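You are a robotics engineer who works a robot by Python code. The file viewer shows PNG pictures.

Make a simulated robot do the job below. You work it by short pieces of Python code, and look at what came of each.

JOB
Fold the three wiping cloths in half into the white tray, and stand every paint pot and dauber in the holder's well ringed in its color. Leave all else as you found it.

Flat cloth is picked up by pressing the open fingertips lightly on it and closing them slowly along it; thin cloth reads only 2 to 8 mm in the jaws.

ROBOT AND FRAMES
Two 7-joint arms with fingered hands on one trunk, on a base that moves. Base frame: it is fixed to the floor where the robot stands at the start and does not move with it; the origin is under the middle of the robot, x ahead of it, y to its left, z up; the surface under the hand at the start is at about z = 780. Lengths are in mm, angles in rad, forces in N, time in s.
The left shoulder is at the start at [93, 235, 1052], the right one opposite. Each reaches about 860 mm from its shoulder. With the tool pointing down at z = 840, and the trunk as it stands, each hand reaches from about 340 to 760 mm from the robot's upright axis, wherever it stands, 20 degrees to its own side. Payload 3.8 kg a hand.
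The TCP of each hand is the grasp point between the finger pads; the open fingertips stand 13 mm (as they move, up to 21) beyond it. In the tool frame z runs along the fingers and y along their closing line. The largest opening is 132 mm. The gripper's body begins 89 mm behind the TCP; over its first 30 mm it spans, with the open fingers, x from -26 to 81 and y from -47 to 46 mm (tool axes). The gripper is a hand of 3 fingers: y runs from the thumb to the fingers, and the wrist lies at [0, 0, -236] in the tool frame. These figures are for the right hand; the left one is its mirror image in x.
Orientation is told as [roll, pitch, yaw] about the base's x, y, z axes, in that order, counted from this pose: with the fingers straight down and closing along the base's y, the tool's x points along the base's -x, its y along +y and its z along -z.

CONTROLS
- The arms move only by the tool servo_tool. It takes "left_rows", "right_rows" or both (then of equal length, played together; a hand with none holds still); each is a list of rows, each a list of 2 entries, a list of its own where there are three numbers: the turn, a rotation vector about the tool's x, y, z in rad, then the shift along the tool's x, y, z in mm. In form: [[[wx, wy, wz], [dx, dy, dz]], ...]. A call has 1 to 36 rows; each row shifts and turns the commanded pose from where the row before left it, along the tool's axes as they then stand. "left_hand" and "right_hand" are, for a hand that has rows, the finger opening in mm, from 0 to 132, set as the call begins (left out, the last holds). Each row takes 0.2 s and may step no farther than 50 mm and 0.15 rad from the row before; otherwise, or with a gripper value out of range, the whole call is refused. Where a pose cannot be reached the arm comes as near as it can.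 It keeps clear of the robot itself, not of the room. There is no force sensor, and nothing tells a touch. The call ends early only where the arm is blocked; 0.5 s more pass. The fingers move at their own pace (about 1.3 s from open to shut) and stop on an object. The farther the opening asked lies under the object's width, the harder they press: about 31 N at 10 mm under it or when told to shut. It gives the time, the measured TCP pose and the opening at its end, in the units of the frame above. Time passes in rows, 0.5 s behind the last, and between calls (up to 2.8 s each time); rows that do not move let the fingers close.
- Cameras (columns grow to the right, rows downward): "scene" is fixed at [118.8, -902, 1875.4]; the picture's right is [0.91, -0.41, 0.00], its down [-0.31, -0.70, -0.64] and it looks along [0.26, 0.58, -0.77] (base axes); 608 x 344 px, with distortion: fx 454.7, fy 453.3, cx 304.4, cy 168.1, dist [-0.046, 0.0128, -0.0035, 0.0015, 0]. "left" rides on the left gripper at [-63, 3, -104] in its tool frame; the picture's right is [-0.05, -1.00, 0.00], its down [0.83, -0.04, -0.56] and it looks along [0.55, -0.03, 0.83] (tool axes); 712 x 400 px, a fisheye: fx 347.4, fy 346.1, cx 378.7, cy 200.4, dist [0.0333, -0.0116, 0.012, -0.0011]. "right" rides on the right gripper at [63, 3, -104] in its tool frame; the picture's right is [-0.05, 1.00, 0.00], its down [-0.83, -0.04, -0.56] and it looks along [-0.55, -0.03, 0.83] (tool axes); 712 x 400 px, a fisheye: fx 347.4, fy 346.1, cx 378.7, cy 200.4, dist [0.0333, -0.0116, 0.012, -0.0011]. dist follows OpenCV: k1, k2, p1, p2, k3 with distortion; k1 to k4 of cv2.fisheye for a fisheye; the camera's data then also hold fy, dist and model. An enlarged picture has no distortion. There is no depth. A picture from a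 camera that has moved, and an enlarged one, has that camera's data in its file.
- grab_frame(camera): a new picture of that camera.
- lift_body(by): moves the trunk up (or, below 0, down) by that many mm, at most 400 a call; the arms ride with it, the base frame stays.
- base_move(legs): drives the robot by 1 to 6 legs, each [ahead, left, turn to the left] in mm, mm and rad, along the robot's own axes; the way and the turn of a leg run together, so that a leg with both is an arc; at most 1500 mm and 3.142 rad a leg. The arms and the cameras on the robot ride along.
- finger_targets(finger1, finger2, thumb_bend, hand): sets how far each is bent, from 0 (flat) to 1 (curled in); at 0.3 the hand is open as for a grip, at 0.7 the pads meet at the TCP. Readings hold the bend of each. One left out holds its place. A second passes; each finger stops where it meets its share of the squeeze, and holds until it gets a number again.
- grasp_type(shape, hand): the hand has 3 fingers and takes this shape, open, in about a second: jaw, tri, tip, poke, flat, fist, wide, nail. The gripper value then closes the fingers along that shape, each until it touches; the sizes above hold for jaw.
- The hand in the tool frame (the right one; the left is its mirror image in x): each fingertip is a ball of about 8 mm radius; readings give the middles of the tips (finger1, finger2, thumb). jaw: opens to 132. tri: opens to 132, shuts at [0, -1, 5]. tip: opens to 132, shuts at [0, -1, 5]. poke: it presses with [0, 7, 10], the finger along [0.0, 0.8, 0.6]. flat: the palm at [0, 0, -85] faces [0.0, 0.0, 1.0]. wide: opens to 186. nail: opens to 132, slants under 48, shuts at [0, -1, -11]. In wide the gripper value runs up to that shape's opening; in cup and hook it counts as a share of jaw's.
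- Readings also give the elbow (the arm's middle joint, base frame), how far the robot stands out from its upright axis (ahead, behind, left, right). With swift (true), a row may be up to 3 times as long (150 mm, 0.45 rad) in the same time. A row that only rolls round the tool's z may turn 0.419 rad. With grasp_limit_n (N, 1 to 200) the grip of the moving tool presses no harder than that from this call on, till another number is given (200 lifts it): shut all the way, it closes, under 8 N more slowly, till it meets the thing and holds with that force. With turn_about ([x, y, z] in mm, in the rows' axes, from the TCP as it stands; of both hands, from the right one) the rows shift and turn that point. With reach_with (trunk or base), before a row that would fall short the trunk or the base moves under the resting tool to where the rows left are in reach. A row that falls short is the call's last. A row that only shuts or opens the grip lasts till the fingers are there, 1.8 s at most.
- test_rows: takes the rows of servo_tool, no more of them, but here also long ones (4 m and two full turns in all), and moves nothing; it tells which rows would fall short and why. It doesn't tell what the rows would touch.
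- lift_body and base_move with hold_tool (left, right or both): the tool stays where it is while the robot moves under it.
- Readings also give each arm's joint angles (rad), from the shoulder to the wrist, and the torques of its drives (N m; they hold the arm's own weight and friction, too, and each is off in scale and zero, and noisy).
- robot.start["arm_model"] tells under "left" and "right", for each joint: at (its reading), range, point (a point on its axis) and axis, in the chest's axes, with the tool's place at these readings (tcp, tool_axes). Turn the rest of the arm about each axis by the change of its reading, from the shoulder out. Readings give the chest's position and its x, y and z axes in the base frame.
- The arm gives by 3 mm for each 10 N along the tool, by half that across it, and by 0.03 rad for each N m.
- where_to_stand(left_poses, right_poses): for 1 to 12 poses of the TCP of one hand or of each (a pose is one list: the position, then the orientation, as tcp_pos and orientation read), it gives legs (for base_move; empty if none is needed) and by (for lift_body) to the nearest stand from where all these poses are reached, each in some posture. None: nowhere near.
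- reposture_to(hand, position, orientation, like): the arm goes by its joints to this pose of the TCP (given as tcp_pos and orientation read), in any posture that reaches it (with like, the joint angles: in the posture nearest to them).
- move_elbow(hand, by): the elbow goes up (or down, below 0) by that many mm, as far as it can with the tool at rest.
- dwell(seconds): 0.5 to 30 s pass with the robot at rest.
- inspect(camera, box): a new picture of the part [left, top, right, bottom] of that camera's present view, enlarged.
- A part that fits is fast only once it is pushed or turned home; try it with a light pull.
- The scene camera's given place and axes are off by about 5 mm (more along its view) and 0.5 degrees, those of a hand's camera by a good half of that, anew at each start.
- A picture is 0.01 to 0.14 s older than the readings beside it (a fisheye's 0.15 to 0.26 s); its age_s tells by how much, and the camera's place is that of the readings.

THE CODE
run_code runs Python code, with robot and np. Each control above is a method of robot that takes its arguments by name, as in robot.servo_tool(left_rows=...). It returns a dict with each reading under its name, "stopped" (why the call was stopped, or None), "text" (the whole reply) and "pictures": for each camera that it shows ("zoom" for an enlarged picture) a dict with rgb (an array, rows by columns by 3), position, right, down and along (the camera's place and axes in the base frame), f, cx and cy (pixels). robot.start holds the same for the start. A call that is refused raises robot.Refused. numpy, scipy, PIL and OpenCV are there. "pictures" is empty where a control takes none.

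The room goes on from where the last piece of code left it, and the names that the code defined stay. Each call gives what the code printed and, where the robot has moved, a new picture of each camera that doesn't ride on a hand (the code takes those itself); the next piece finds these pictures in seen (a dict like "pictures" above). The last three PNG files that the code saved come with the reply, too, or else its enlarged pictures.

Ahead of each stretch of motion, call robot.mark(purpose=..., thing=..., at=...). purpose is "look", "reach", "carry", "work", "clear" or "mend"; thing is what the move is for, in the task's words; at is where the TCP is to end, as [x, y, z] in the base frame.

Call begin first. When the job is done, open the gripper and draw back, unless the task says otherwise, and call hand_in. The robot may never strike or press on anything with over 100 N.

Request:
begin()

```text
The code runs in /workdir/runs/start0.
clock: 0.0
left_tcp_pos: [539.7, 177.2, 932.8]
left_orientation: [-0.005, 0.0, 0.0]
left_gripper_width: 131.8
left_shape: jaw
left_bend: [0.3, 0.3, 0.3]
left_fingertips: [[-11.8, 73.9, 5.6], [12.6, 73.8, 4.7], [0.4, -74.8, 3.8]]
left_joint angles: [1.881, 1.061, -0.899, 1.649, -1.511, 1.897, -0.541]
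left_joint torques: [14.93, 4.52, 6.01, -0.72, -0.22, 0.05, -0.01]
left_elbow: [368.9, 403.9, 1070.9]
right_tcp_pos: [371.1, -228.5, 941.7]
right_orientation: [0.009, -0.004, 0.005]
right_gripper_width: 131.8
right_shape: jaw
right_bend: [0.3, 0.3, 0.3]
right_fingertips: [[11.8, 74.0, 5.4], [-12.5, 73.8, 4.7], [0.3, -75.2, 4.9]]
right_joint angles: [1.574, 1.368, -0.48, 2.299, 1.92, -1.939, -0.204]
right_joint torques: [9.24, 6.31, 5.01, -1.82, 0.02, -0.26, -0.12]
right_elbow: [290.2, -492.8, 1058.9]
trunk travel left (down, up): [-350.0, 132.0]
robot x, y, heading: [3.5, 1.0, -0.001]
stands out: [630.0, 280.0, 480.0, 560.0]
chest position: [46.6, 0.1, 1049.0]
chest axes: [[0.874, 0.0, -0.4859], [0.0, 1.0, 0.0], [0.4859, 0.0, 0.874]]
at 0 s; pictures: scene
```

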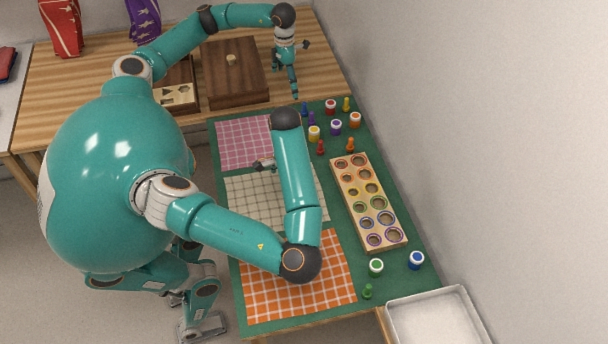

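```python
import json, cv2
from PIL import Image
print(robot.start.keys())
for k,v in robot.start.items():
    if k not in ('pictures','text'): print(k, v)
def save(p,name):
    Image.fromarray(p['rgb']).save(name)
s=robot.start['pictures']['scene']
print({k:v for k,v in s.items() if k!='rgb'})
L0=robot.grab_frame(camera='left'); R0=robot.grab_frame(camera='right')
print(L0['pictures'].keys())
save(L0['pictures']['left'],'L0.png'); save(R0['pictures']['right'],'R0.png')
print({k:v for k,v in L0['pictures']['left'].items() if k!='rgb'})
Z=robot.inspect(camera='scene',box=[280,80,440,200])
print({k:v for k,v in Z['pictures']['zoom'].items() if k!='rgb'},Z['pictures']['zoom']['rgb'].shape)
save(Z['pictures']['zoom'],'Z0.png')
```

```text
dict_keys(['stopped', 'text', 'clock', 'left_tcp_pos', 'left_orientation', 'left_gripper_width', 'left_shape', 'left_bend', 'left_fingertips', 'left_joint angles', 'left_joint torques', 'left_elbow', 'right_tcp_pos', 'right_orientation', 'right_gripper_width', 'right_shape', 'right_bend', 'right_fingertips', 'right_joint angles', 'right_joint torques', 'right_elbow', 'trunk travel left (down, up)', 'robot x, y, heading', 'stands out', 'chest position', 'chest axes', 'pictures', 'arm_model'])
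stopped None
clock 0.0
left_tcp_pos [539.7, 177.2, 932.8]
left_orientation [-0.005, 0.0, 0.0]
left_gripper_width 131.8
left_shape jaw
left_bend [0.3, 0.3, 0.3]
left_fingertips [[-11.8, 73.9, 5.6], [12.6, 73.8, 4.7], [0.4, -74.8, 3.8]]
left_joint angles [1.881, 1.061, -0.899, 1.649, -1.511, 1.897, -0.541]
left_joint torques [14.93, 4.52, 6.01, -0.72, -0.22, 0.05, -0.01]
left_elbow [368.9, 403.9, 1070.9]
right_tcp_pos [371.1, -228.5, 941.7]
right_orientation [0.009, -0.004, 0.005]
right_gripper_width 131.8
right_shape jaw
right_bend [0.3, 0.3, 0.3]
right_fingertips [[11.8, 74.0, 5.4], [-12.5, 73.8, 4.7], [0.3, -75.2, 4.9]]
right_joint angles [1.574, 1.368, -0.48, 2.299, 1.92, -1.939, -0.204]
right_joint torques [9.24, 6.31, 5.01, -1.82, 0.02, -0.26, -0.12]
right_elbow [290.2, -492.8, 1058.9]
trunk travel left (down, up) [-350.0, 132.0]
robot x, y, heading [3.5, 1.0, -0.001]
stands out [630.0, 280.0, 480.0, 560.0]
chest position [46.6, 0.1, 1049.0]
chest axes [[0.874, 0.0, -0.4859], [0.0, 1.0, 0.0], [0.4859, 0.0, 0.874]]
arm_model {'left': {'at': [1.88094, 1.06064, -0.8985, 1.64881, -1.5118, 1.89805, -0.54175], 'range': [[-1.15192, 2.96706], [-0.40143, 2.56563], [-2.56563, 2.56563], [0.03491, 2.51327], [-2.86234, 2.86234], [-2.00713, 2.00713], [-3.00197, 3.00197]], 'point': [[20.0, 173.9, 0.0], [39.4, 235.0, 25.4], [106.1, 292.4, 65.6], [271.4, 403.7, 175.7], [318.1, 342.3, 238.9], [372.5, 178.6, 344.6], [399.2, 178.3, 296.6]], 'axis': [[0.0, -0.9553, -0.2955], [-0.3052, -0.2814, 0.9097], [-0.6898, -0.5933, -0.415], [0.6477, -0.2495, -0.7199], [-0.2688, 0.8093, -0.5223], [0.7499, 0.5162, 0.4138], [-0.486, 0.0055, 0.8739]], 'slides': [False, False, False, False, False, False, False], 'tcp': [487.3, 177.3, 138.1], 'tool_axes': [[-0.874, -0.0007, -0.486], [0.0021, 1.0, -0.0051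], [0.486, -0.0055, -0.8739]]}, 'right': {'at': [1.57341, 1.36781, -0.48084, 2.29912, 1.91951, -1.93958, -0.20351], 'range': [[-1.15192, 2.96706], [-0.40143, 2.56563], [-2.56563, 2.56563], [0.03491, 2.51327], [-2.86234, 2.86234], [-2.00713, 2.00713], [-3.00197, 3.00197]], 'point': [[20.0, -173.9, 0.0], [40.4, -236.9, 19.5], [87.0, -317.8, 44.7], [207.7, -492.5, 126.5], [224.4, -414.8, 186.8], [220.3, -230.4, 269.9], [247.2, -229.9, 221.9]], 'axis': [[0.0, -0.9553, 0.2955], [0.0026, -0.2955, -0.9553], [0.482, -0.8367, 0.2601], [-0.778, -0.2722, 0.5662], [-0.0202, 0.9116, 0.4105], [0.8559, -0.1964, 0.4783], [0.4893, 0.0082, -0.8721]], 'slides': [False, False, False, False, False, False, False], 'tcp': [335.9, -228.4, 63.7], 'tool_axes': [[-0.8721, -0.0058, -0.4893], [-0.009, 1.0, 0.0043], [0.4893, 0.0082, -0.8721]]}}
{'position': array([ 118.8, -902. , 1875.4]), 'right': array([ 0.9133, -0.4072,  0.    ]), 'down': array([-0.3131, -0.7024, -0.6392]), 'along': array([ 0.2603,  0.5838, -0.769 ]), 'f': 454.7, 'cx': 304.4, 'cy': 168.1, 'fy': 453.3, 'dist': array([-0.046 ,  0.0128, -0.0035,  0.0015,  0.    ]), 'model': 'radial', 'age_s': 0.05}
dict_keys(['left'])
{'position': array([ 600.8,  182.1, 1036.4]), 'right': array([ 0.0524, -0.9986,  0.008 ]), 'down': array([-0.8307, -0.0391,  0.5555]), 'along': array([-0.5544, -0.0357, -0.8316]), 'f': 347.4, 'cx': 378.7, 'cy': 200.4, 'fy': 346.1, 'dist': array([ 0.0333, -0.0116,  0.012 , -0.0011]), 'model': 'fisheye', 'age_s': 0.202}
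{'position': array([ 118.8, -902. , 1875.4]), 'right': array([ 0.9133, -0.4072,  0.    ]), 'down': array([-0.3131, -0.7024, -0.6392]), 'along': array([ 0.2603,  0.5838, -0.769 ]), 'f': 1302.2, 'cx': 144.0, 'cy': 253.2, 'age_s': 0.05} (346, 608, 3)
at 0 s; pictures: L0.png, R0.png, Z0.png
```

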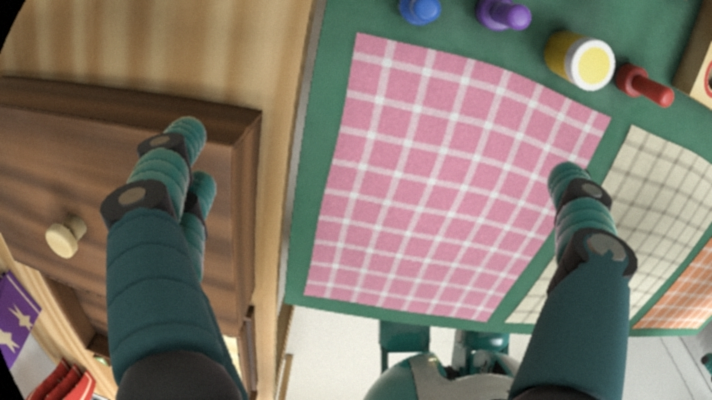

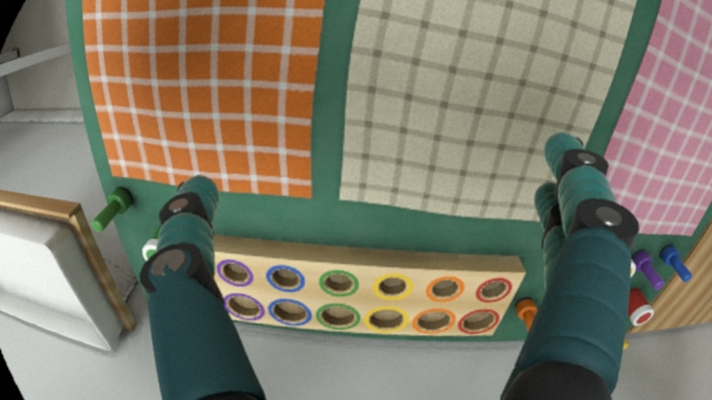

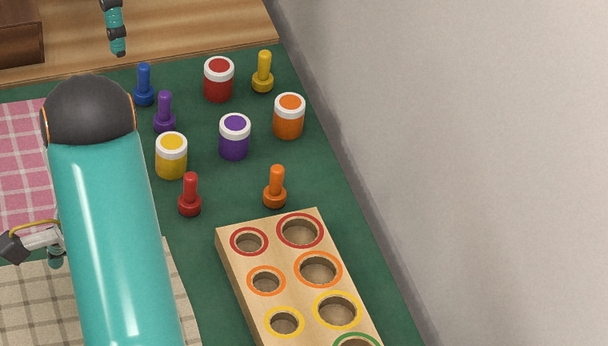

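```python
def zoom(cam,box,name,scale=1):
    r=robot.inspect(camera=cam,box=box); p=r['pictures']['zoom']
    im=Image.fromarray(p['rgb'])
    if scale!=1: im=im.resize((int(im.width*scale),int(im.height*scale)),Image.LANCZOS)
    im.save(name); return p
Z1=zoom('scene',[280,85,390,165],'Z1.png',2)
Z2=zoom('scene',[310,145,450,260],'Z2.png',2)
Z3=zoom('scene',[330,235,510,344],'Z3.png',2)
for z in (Z1,Z2,Z3): print(z['rgb'].shape,z['f'],z['cx'],z['cy'],z['along'])
```

```text
(346, 608, 3) 1957.4 172.1 358.7 [ 0.2603  0.5838 -0.769 ]
(346, 608, 3) 1352.6 77.6 68.7 [ 0.2603  0.5838 -0.769 ]
(346, 608, 3) 1394.5 -55.5 -206.4 [ 0.2603  0.5838 -0.769 ]
at 0 s; pictures: Z1.png, Z2.png, Z3.png
```

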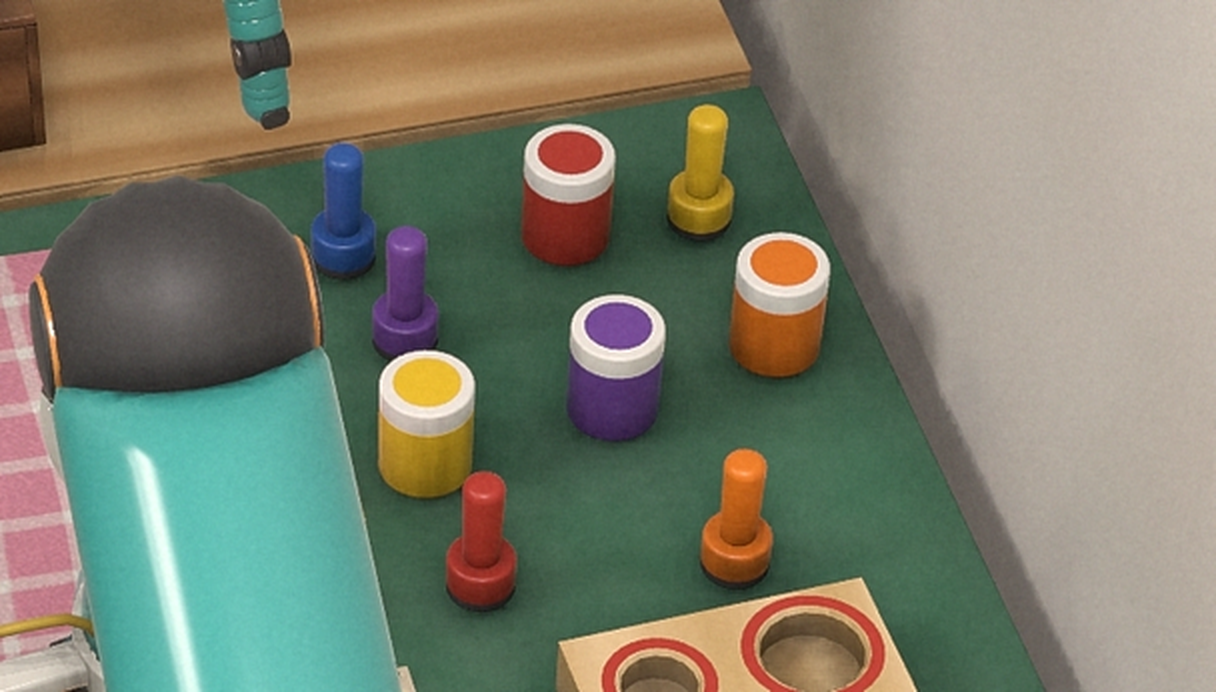

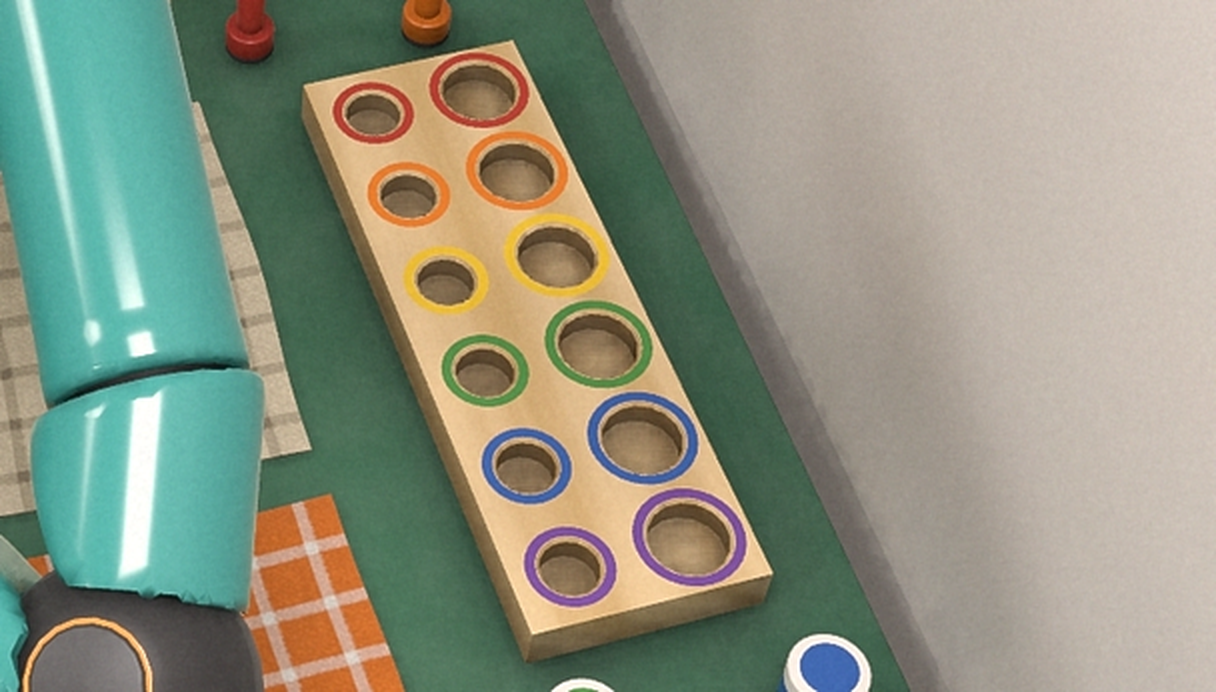

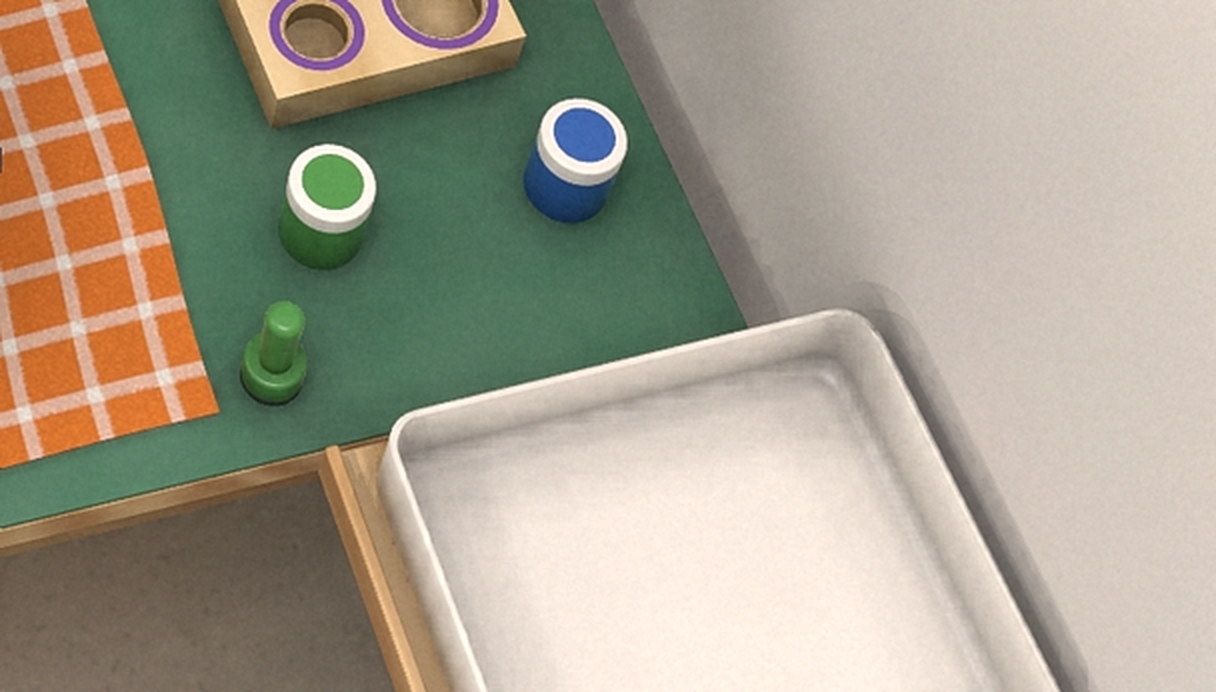

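```python
from scipy.spatial.transform import Rotation as Rot
np.set_printoptions(precision=1,suppress=True,linewidth=160)
def Kof(p): return np.array([[p['f'],0,p['cx']],[0,p.get('fy',p['f']),p['cy']],[0,0,1.]])
def Rof(p):
    M=np.array([p['right'],p['down'],p['along']],float).T
    U,_,Vt=np.linalg.svd(M); return U@Vt
def ray(p,u,v):
    pt=np.array([[[u,v]]],float)
    m=p.get('model')
    if m=='fisheye':
        xd=(u-p['cx'])/p['f']; yd=(v-p['cy'])/p['fy']; td=np.hypot(xd,yd); k=p['dist']; t=td
        for i in range(30):
            f=t*(1+k[0]*t**2+k[1]*t**4+k[2]*t**6+k[3]*t**8)-td
            df=1+3*k[0]*t**2+5*k[1]*t**4+7*k[2]*t**6+9*k[3]*t**8
            t-=f/df
        d=np.array([np.sin(t)*xd/max(td,1e-9),np.sin(t)*yd/max(td,1e-9),np.cos(t)])
    elif m=='radial':
        n=cv2.undistortPoints(pt,Kof(p),np.array(p['dist']))[0,0]; d=np.array([n[0],n[1],1.])
    else:
        d=np.array([(u-p['cx'])/p['f'],(v-p['cy'])/p.get('fy',p['f']),1.])
    d=Rof(p)@d; return d/np.linalg.norm(d)
def hit(p,u,v,z,s=1):
    if s!=1: u=(u+.5)/s-.5; v=(v+.5)/s-.5
    d=ray(p,u,v); o=np.array(p['position'],float); return o+d*(z-o[2])/d[2]
def proj(p,X):
    X=np.atleast_2d(np.array(X,float)); c=(X-np.array(p['position']))@Rof(p)
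    m=p.get('model')
    if m=='fisheye':
        r=np.hypot(c[:,0],c[:,1]); t=np.arctan2(r,c[:,2]); k=p['dist']
        td=t*(1+k[0]*t**2+k[1]*t**4+k[2]*t**6+k[3]*t**8)
        return np.stack([p['cx']+p['f']*td*c[:,0]/np.maximum(r,1e-9),p['cy']+p['fy']*td*c[:,1]/np.maximum(r,1e-9)],1)
    if m=='radial':
        return cv2.projectPoints(c,np.zeros(3),np.zeros(3),Kof(p),np.array(p['dist']))[0][:,0]
    return np.stack([p['cx']+p['f']*c[:,0]/c[:,2],p['cy']+p.get('fy',p['f'])*c[:,1]/c[:,2]],1)
def tri(obs):
    A=np.zeros((3,3));b=np.zeros(3);rs=[]
    for o in obs:
        p,u,v=o[:3]; s=o[3] if len(o)>3 else 1
        u=(u+.5)/s-.5; v=(v+.5)/s-.5
        d=ray(p,u,v); M=np.eye(3)-np.outer(d,d); A+=M; b+=M@np.array(p['position']); rs.append((M,np.array(p['position'])))
    X=np.linalg.solve(A,b); return X,[round(float(np.linalg.norm(M@(X-o))),1) for M,o in rs]
S0=robot.start['pictures']['scene']; l0=L0['pictures']['left']; r0=R0['pictures']['right']
def ortho(p,x0,x1,y0,y1,z,res=1.0,grid=50):
    # top view: up=+x, left=+y
    xs=np.arange(x1,x0,-res); ys=np.arange(y1,y0,-res)
    XX,YY=np.meshgrid(xs,ys,indexing='ij')
    P=np.stack([XX.ravel(),YY.ravel(),np.full(XX.size,z)],1)
    uv=proj(p,P).astype(np.float32)
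    c=(P-np.array(p['position']))@Rof(p)
    uv[c[:,2]<=0]=-10
    im=cv2.remap(p['rgb'],uv[:,0].reshape(XX.shape),uv[:,1].reshape(XX.shape),cv2.INTER_CUBIC)
    im=np.ascontiguousarray(im)
    if grid:
        ov=im.copy()
        for x in np.arange(np.ceil(x0/grid)*grid,x1,grid):
            r=int(round((x1-x)/res)); cv2.line(ov,(0,r),(im.shape[1],r),(0,255,255),1); cv2.putText(im,str(int(x)),(2,r-2),0,0.4,(255,255,0),1);cv2.putText(ov,str(int(x)),(2,r-2),0,0.4,(255,255,0),1)
        for y in np.arange(np.ceil(y0/grid)*grid,y1,grid):
            c=int(round((y1-y)/res)); cv2.line(ov,(c,0),(c,im.shape[0]),(0,255,255),1); cv2.putText(im,str(int(y)),(c+2,12),0,0.4,(255,255,0),1);cv2.putText(ov,str(int(y)),(c+2,12),0,0.4,(255,255,0),1)
        im=cv2.addWeighted(im,0.7,ov,0.3,0)
    return im
Image.fromarray(ortho(S0,100,850,-950,450,780,1.1)).save('o1.png')
Image.fromarray(ortho(l0,100,850,-950,450,780,1.1)).save('o2.png')
Image.fromarray(ortho(r0,100,850,-950,450,780,1.1)).save('o3.png')
print(tri([(S0,215,122),(l0,305,294)]), tri([(S0,356,301),(r0,111,177)]),tri([(Z2,311,449,2),(r0,340,200)]),tri([(Z2,331,494,2),(r0,312,198)]))
print('holder',tri([(Z2,304,85,2),(r0,526,272)]),tri([(Z2,513,41,2),(r0,493,336)]))
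print('yellow pot', tri([(Z1,427,382,2),(l0,594,65)]),'red dauber top',tri([(Z1,484,487,2),(l0,667,97)]), 'purple',tri([(Z1,407,240,2),(l0,520,17)]))
```

```text
(array([293.8, 248.2, 775.4]), [0.7, 0.7]) (array([ 438.3, -521.1,  774.5]), [6.7, 6.7]) (array([ 485.3, -271.2,  772.3]), [4.4, 4.4]) (array([ 483. , -297.8,  771. ]), [4.1, 4.1])
holder (array([568.2, -84. , 804.3]), [2.9, 2.9]) (array([ 683.5, -100.4,  804.5]), [3.9, 3.9])
yellow pot (array([573.3,  33.9, 822.9]), [3.1, 3.1]) red dauber top (array([565.2, -33. , 834.2]), [3.2, 3.2]) purple (array([594.6,  98.8, 831.9]), [3.0, 3.0])
at 0 s; pictures: o1.png, o2.png, o3.png
```

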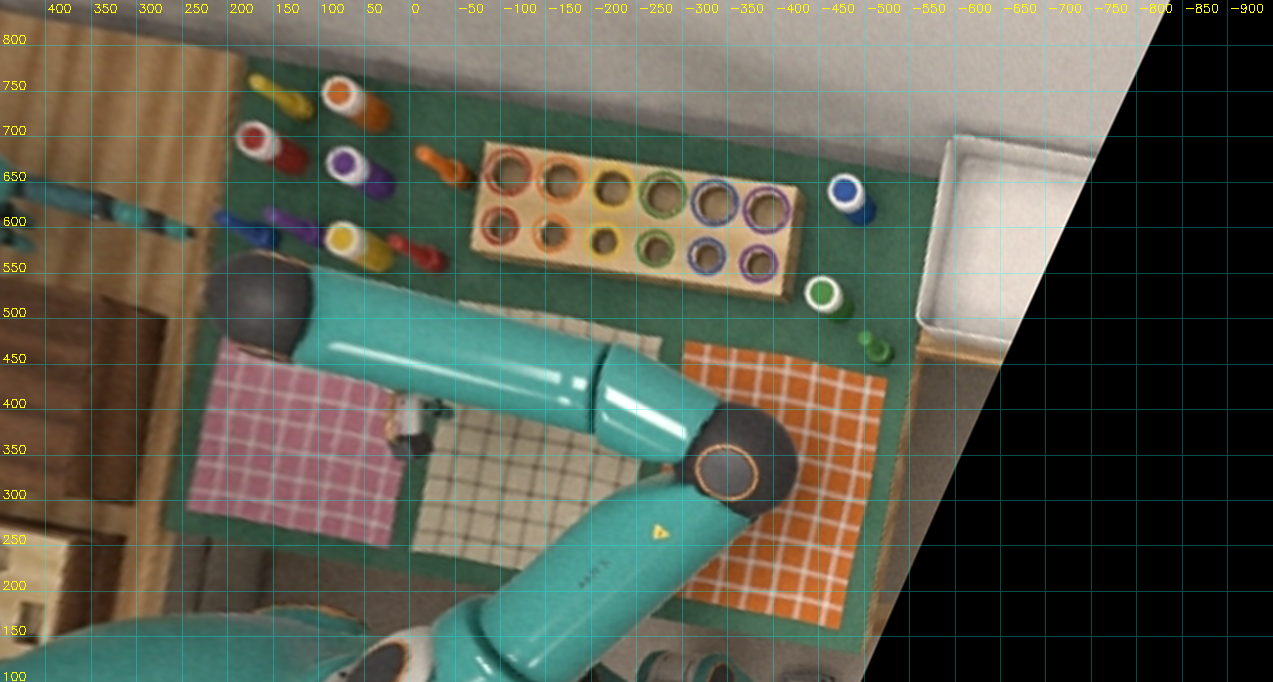

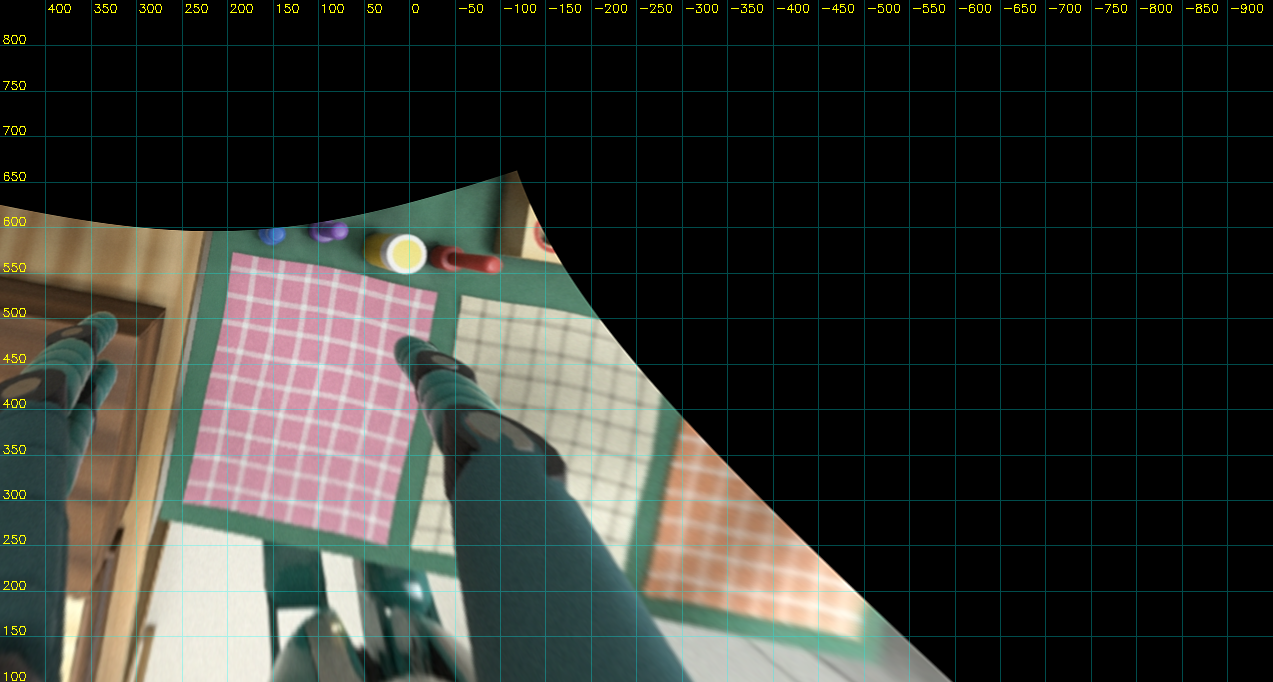

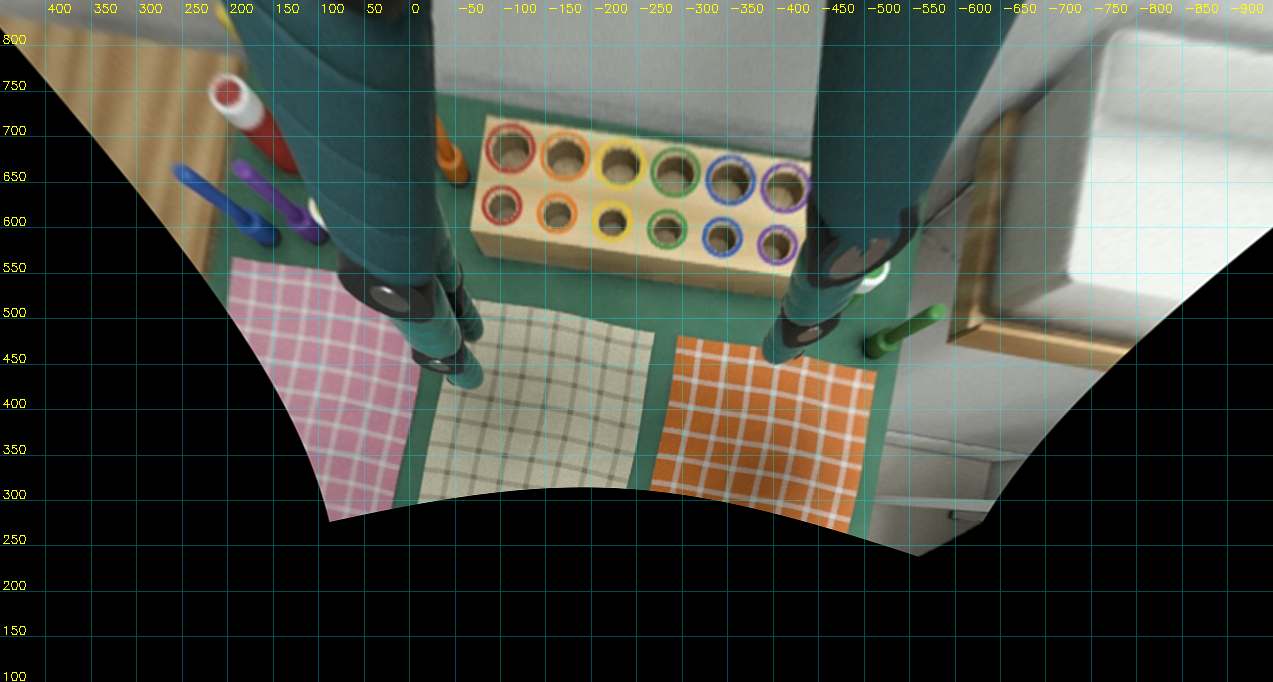

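```python
Ra=zoom('right',[0,130,230,400],'Ra.png',2)
Rb=zoom('right',[200,215,560,350],'Rb.png',2)
La=zoom('left',[380,0,712,150],'La.png',2)
for z in (Ra,Rb,La): print(z['rgb'].shape,z['f'],z['cx'],z['cy'],z['along'])
```

```text
(712, 712, 3) 287.3 616.1 95.6 [ 0.6 -0.  -0.8]
(712, 712, 3) 590.4 352.8 194.7 [ 0.6 -0.  -0.8]
(712, 712, 3) 448.0 -1.8 604.1 [-0.6 -0.  -0.8]
at 0 s; pictures: Ra.png, Rb.png, La.png
```

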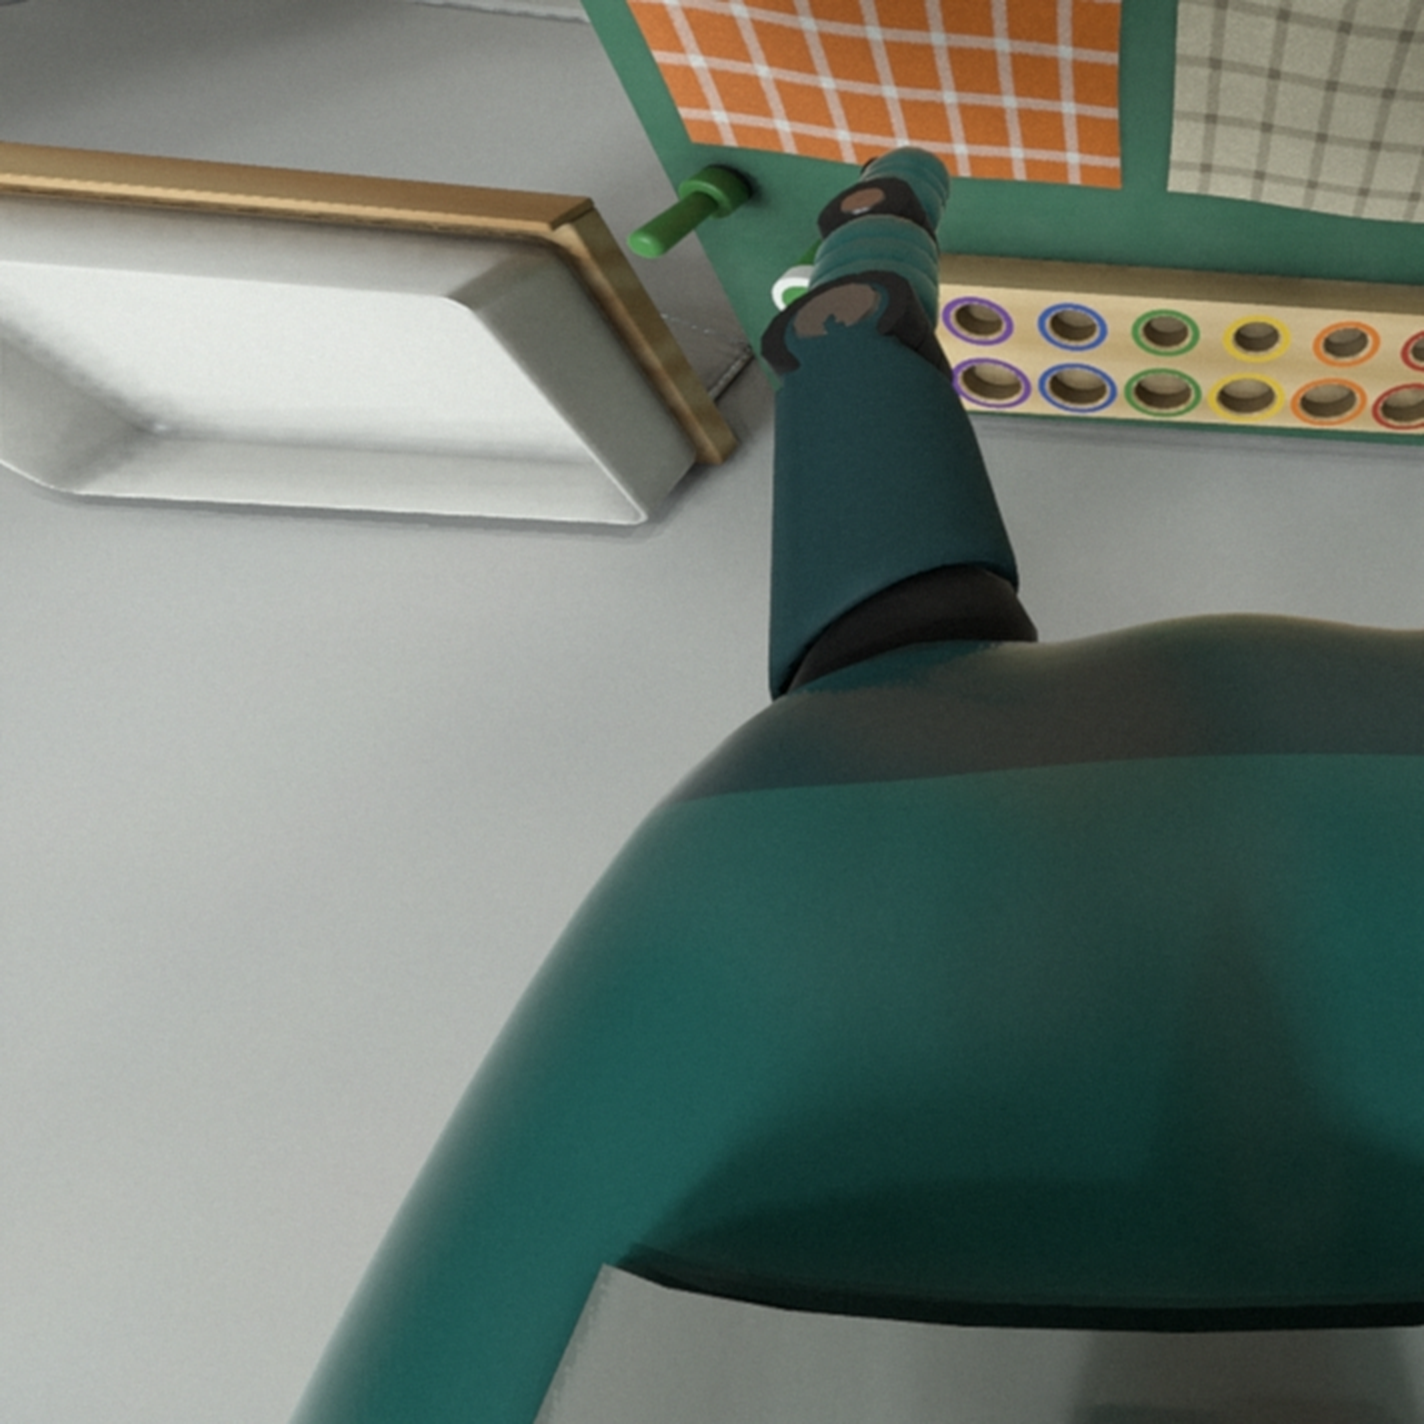

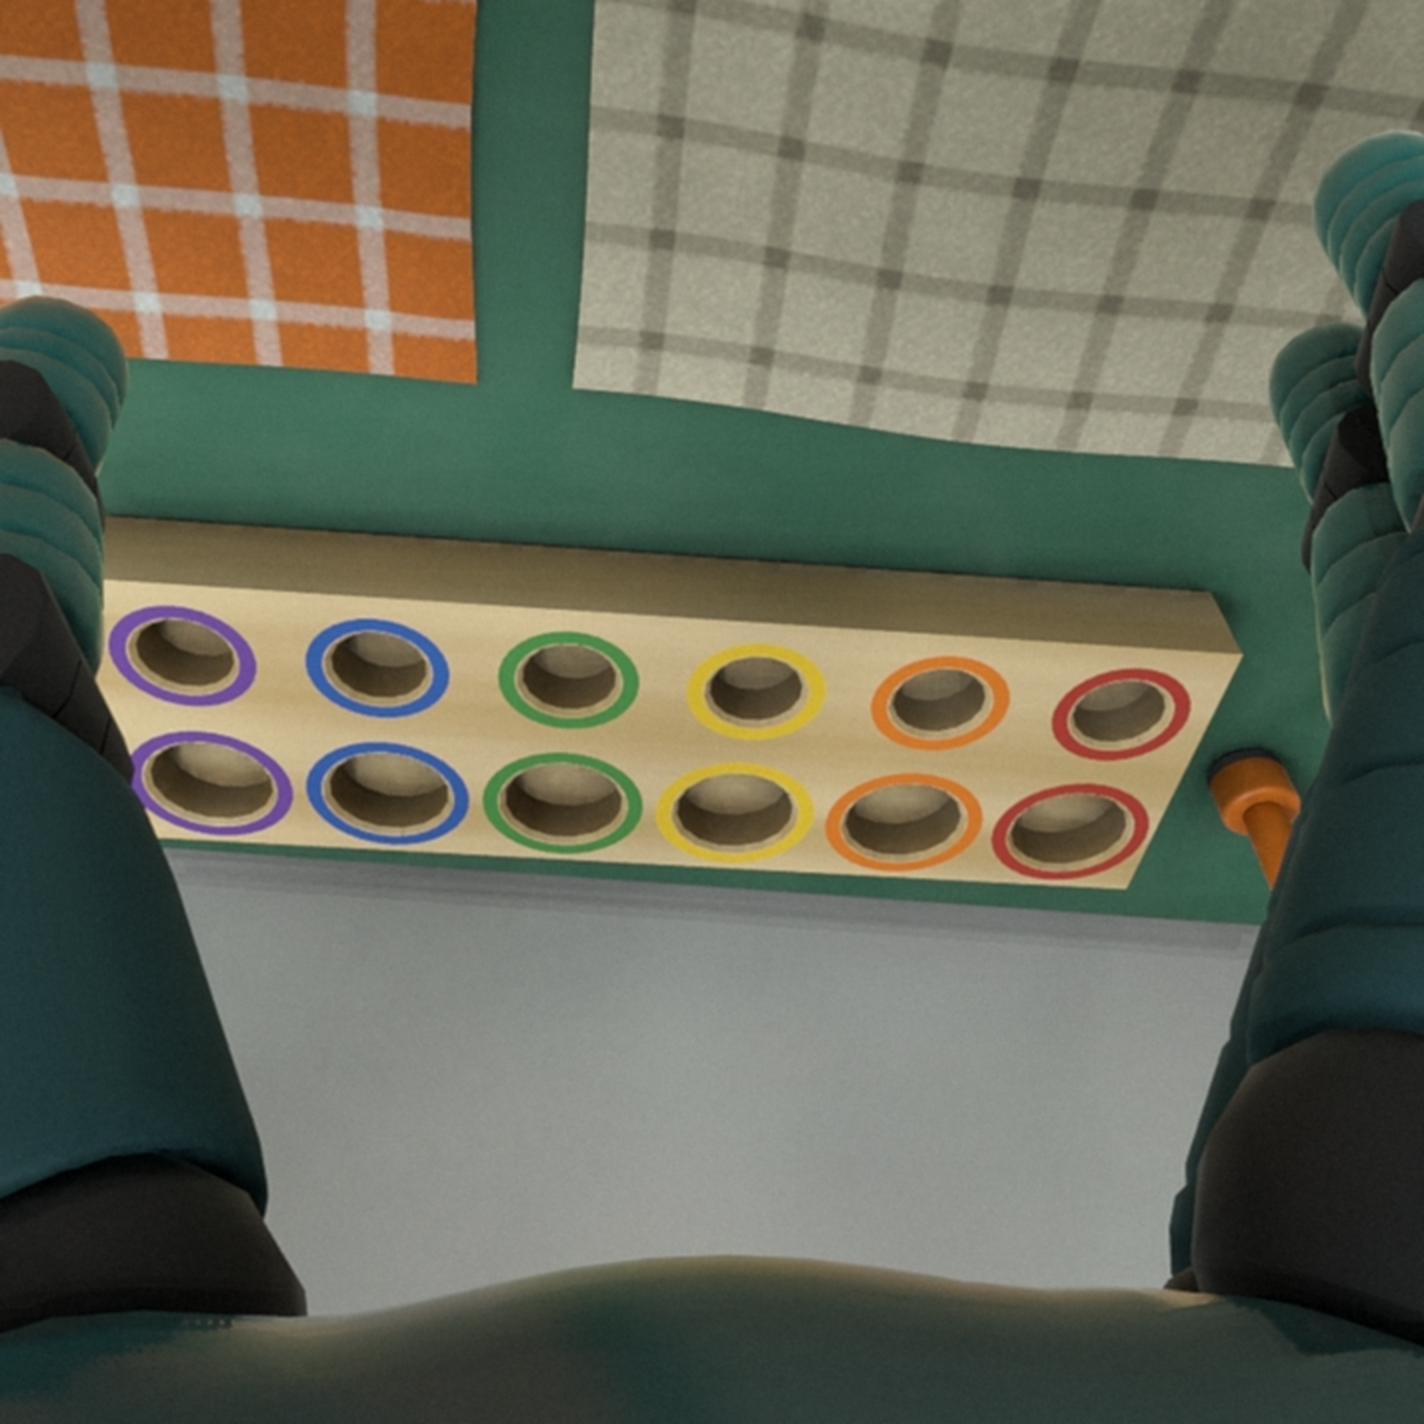

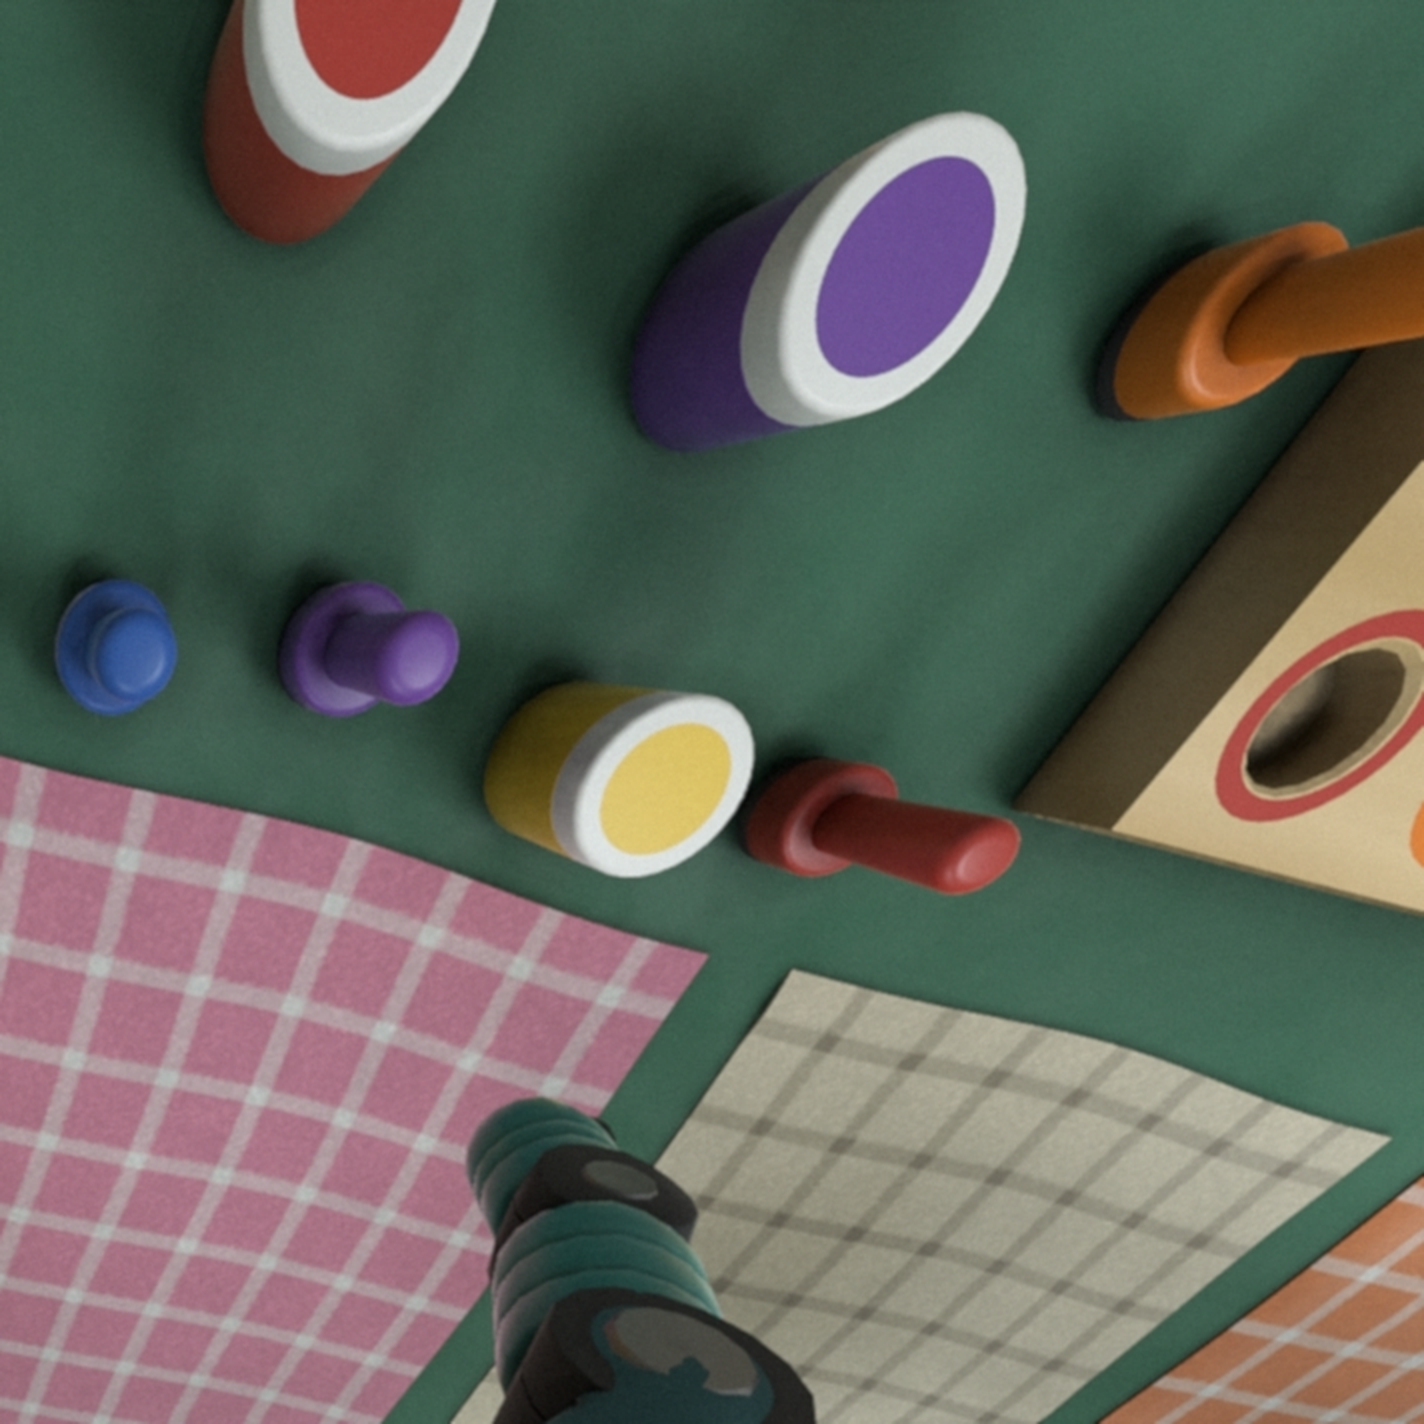

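```python
print('holder top NL',tri([(La,1113,829,2),(Rb,1243,656,2)]),tri([(La,1113,829,2),(Rb,1243,656,2),(Z2,304,85,2)]))
print('holder bot NL',tri([(La,1014,804,2),(Rb,1210,592,2)]))
print('grey FR',tri([(La,1391,1137,2),(Rb,573,387,2)]),tri([(La,1391,1137,2),(Rb,573,387,2),(Z2,311,449,2)]))
print('tray NL rim',tri([(Z3,402,420,2),(Ra,455,299,2)]),'FL rim',tri([(Z3,850,316,2),(Ra,642,519,2)]))
print('stand corner',tri([(Z3,336,447,2),(Ra,570,222,2)]))
print('green dauber top',tri([(Z3,284,316,2),(Ra,645,243,2)]))
Rc=zoom('right',[0,100,100,330],'Rc.png',1.5)
Z4=zoom('scene',[130,190,330,344],'Z4.png',2)
Lb=zoom('left',[300,300,712,400],'Lb.png',1.5)
```

```text
holder top NL (array([569.5, -84.7, 810.4]), [3.0, 3.0]) (array([568.2, -87. , 808.4]), [3.9, 3.8, 3.7])
holder bot NL (array([570.2, -84.9, 784.2]), [3.6, 3.6])
grey FR (array([ 482.6, -269.3,  788.2]), [3.1, 3.1]) (array([ 481.5, -274.5,  783.2]), [4.4, 6.3, 5.8])
tray NL rim (array([ 475.7, -583.4,  855.5]), [1.2, 1.2]) FL rim (array([ 660.6, -615.9,  855.9]), [4.7, 4.7])
stand corner (array([ 464.4, -567.7,  810.3]), [3.6, 3.6])
green dauber top (array([ 467.3, -516.6,  826.7]), [3.6, 3.6])
at 0 s; pictures: Rc.png, Z4.png, Lb.png
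```

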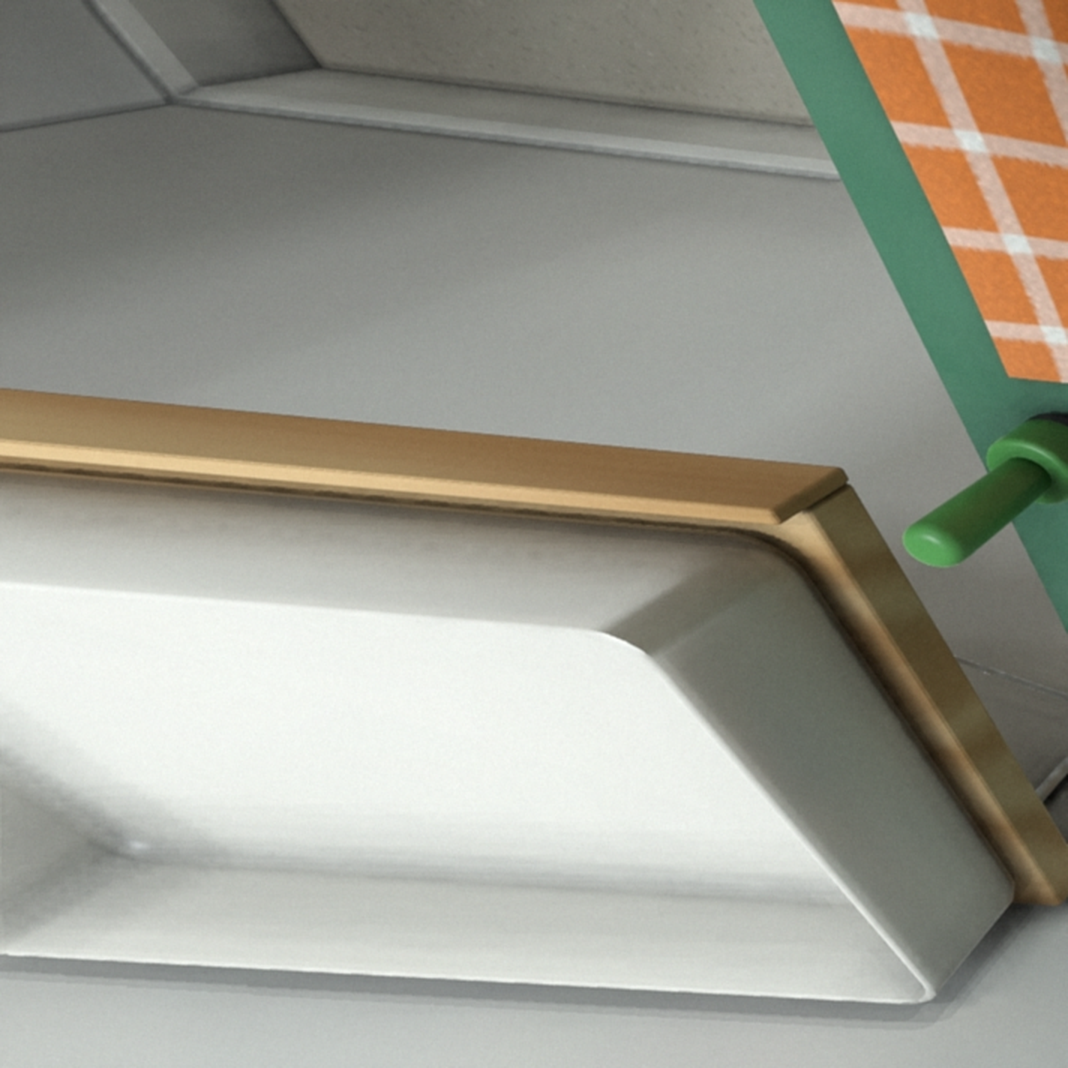

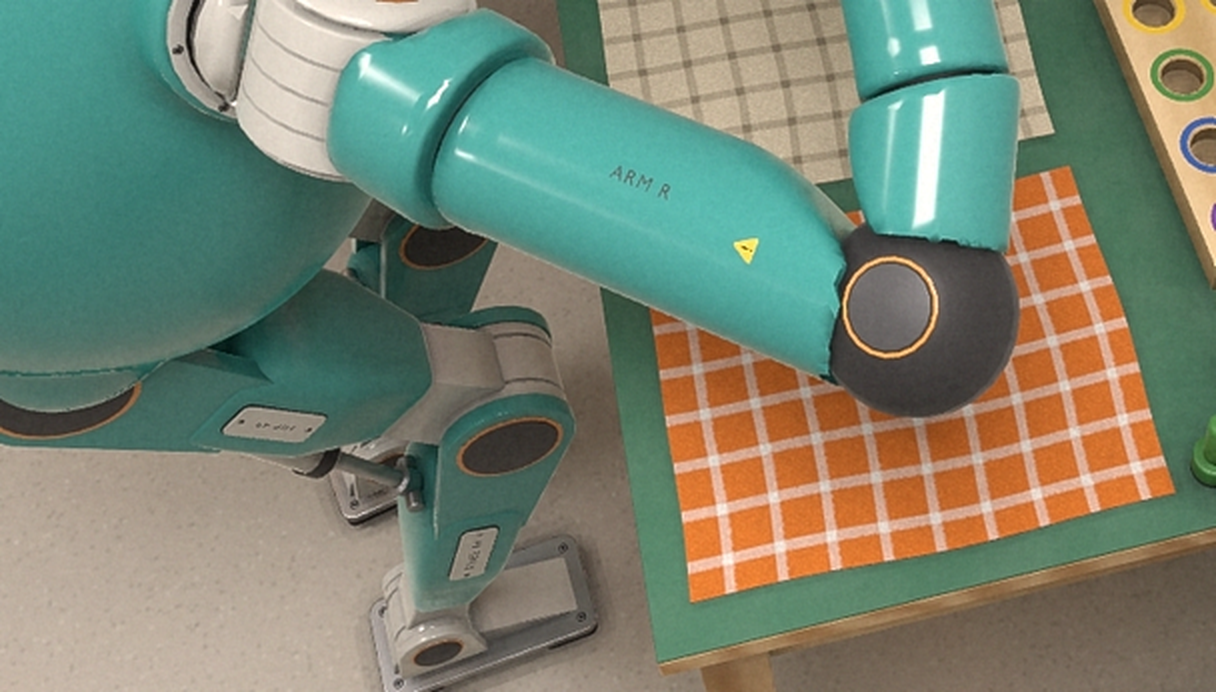

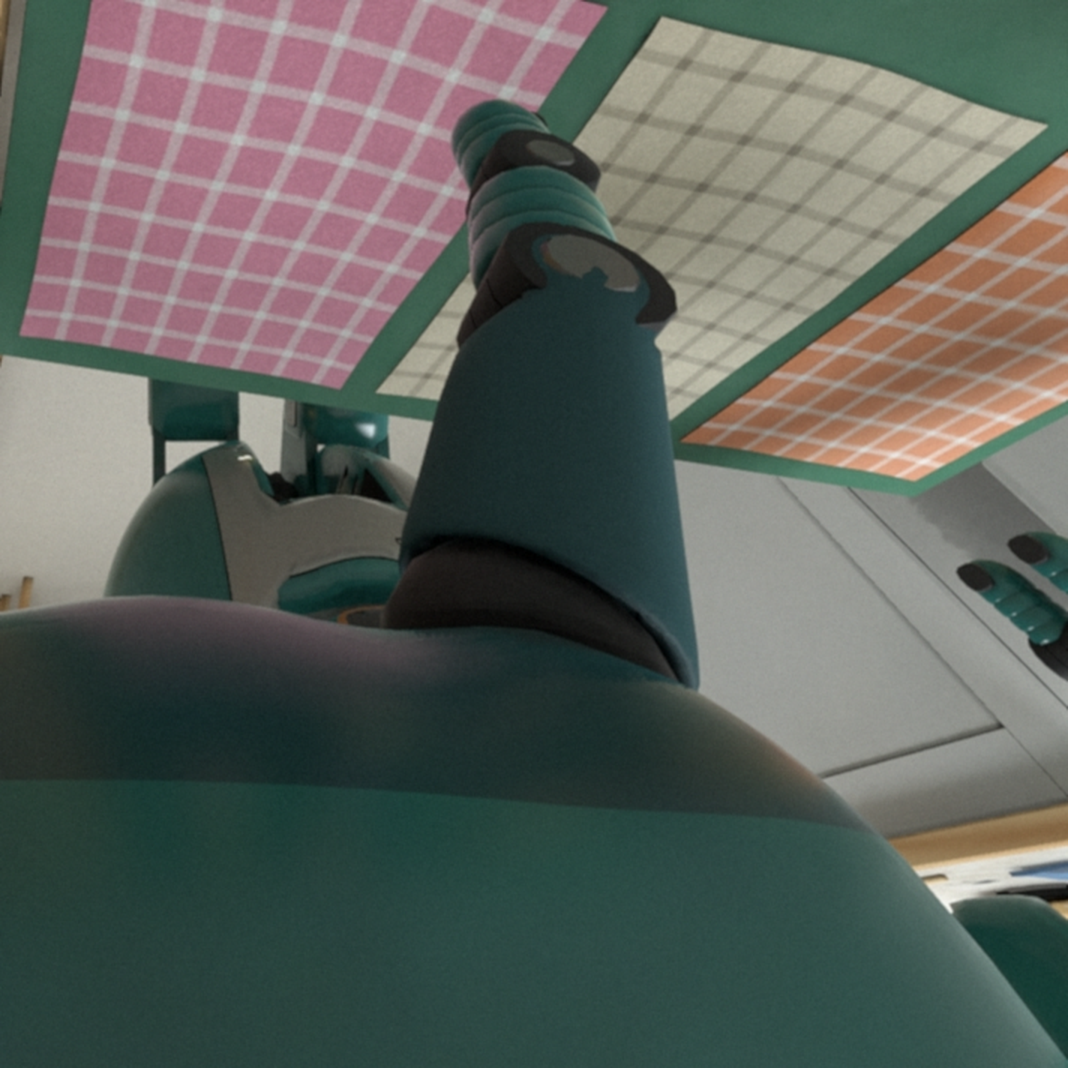

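```python
print('tray FR rim',hit(Ra,62,490,855,2),'FL',hit(Ra,642,519,855,2),'NL',hit(Ra,455,299,855,2),'near edge',hit(Ra,0,262,855,2))
print('floor corner',hit(Rc,320,68,0,1.5),hit(Rc,812,127,0,1.5),hit(Rc,272,0,0,1.5))
print('tray floor FR',hit(Ra,157,430,805,2), tri([(Z3,828,378,2),(Ra,600,465,2)]))
Rd=zoom('right',[0,0,120,140],'Rd.png',1.5)
Lc=zoom('left',[620,290,712,400],'Lc.png',1.5)
Re=zoom('right',[0,200,60,300],'Re.png',1.5)
```

```text
tray FR rim [ 617.2 -943.3  855. ] FL [ 670.2 -620.6  855. ] NL [ 477.7 -585.   855. ] near edge [ 446.6 -760.1  855. ]
floor corner [  442.7 -1859.2     0. ] [  524.7 -1394.4     0. ] [  379.4 -1844.6     0. ]
tray floor FR [ 630.4 -979.5  805. ] (array([ 635.5, -634.6,  842.4]), [3.9, 3.9])
at 0 s; pictures: Rd.png, Lc.png, Re.png
```

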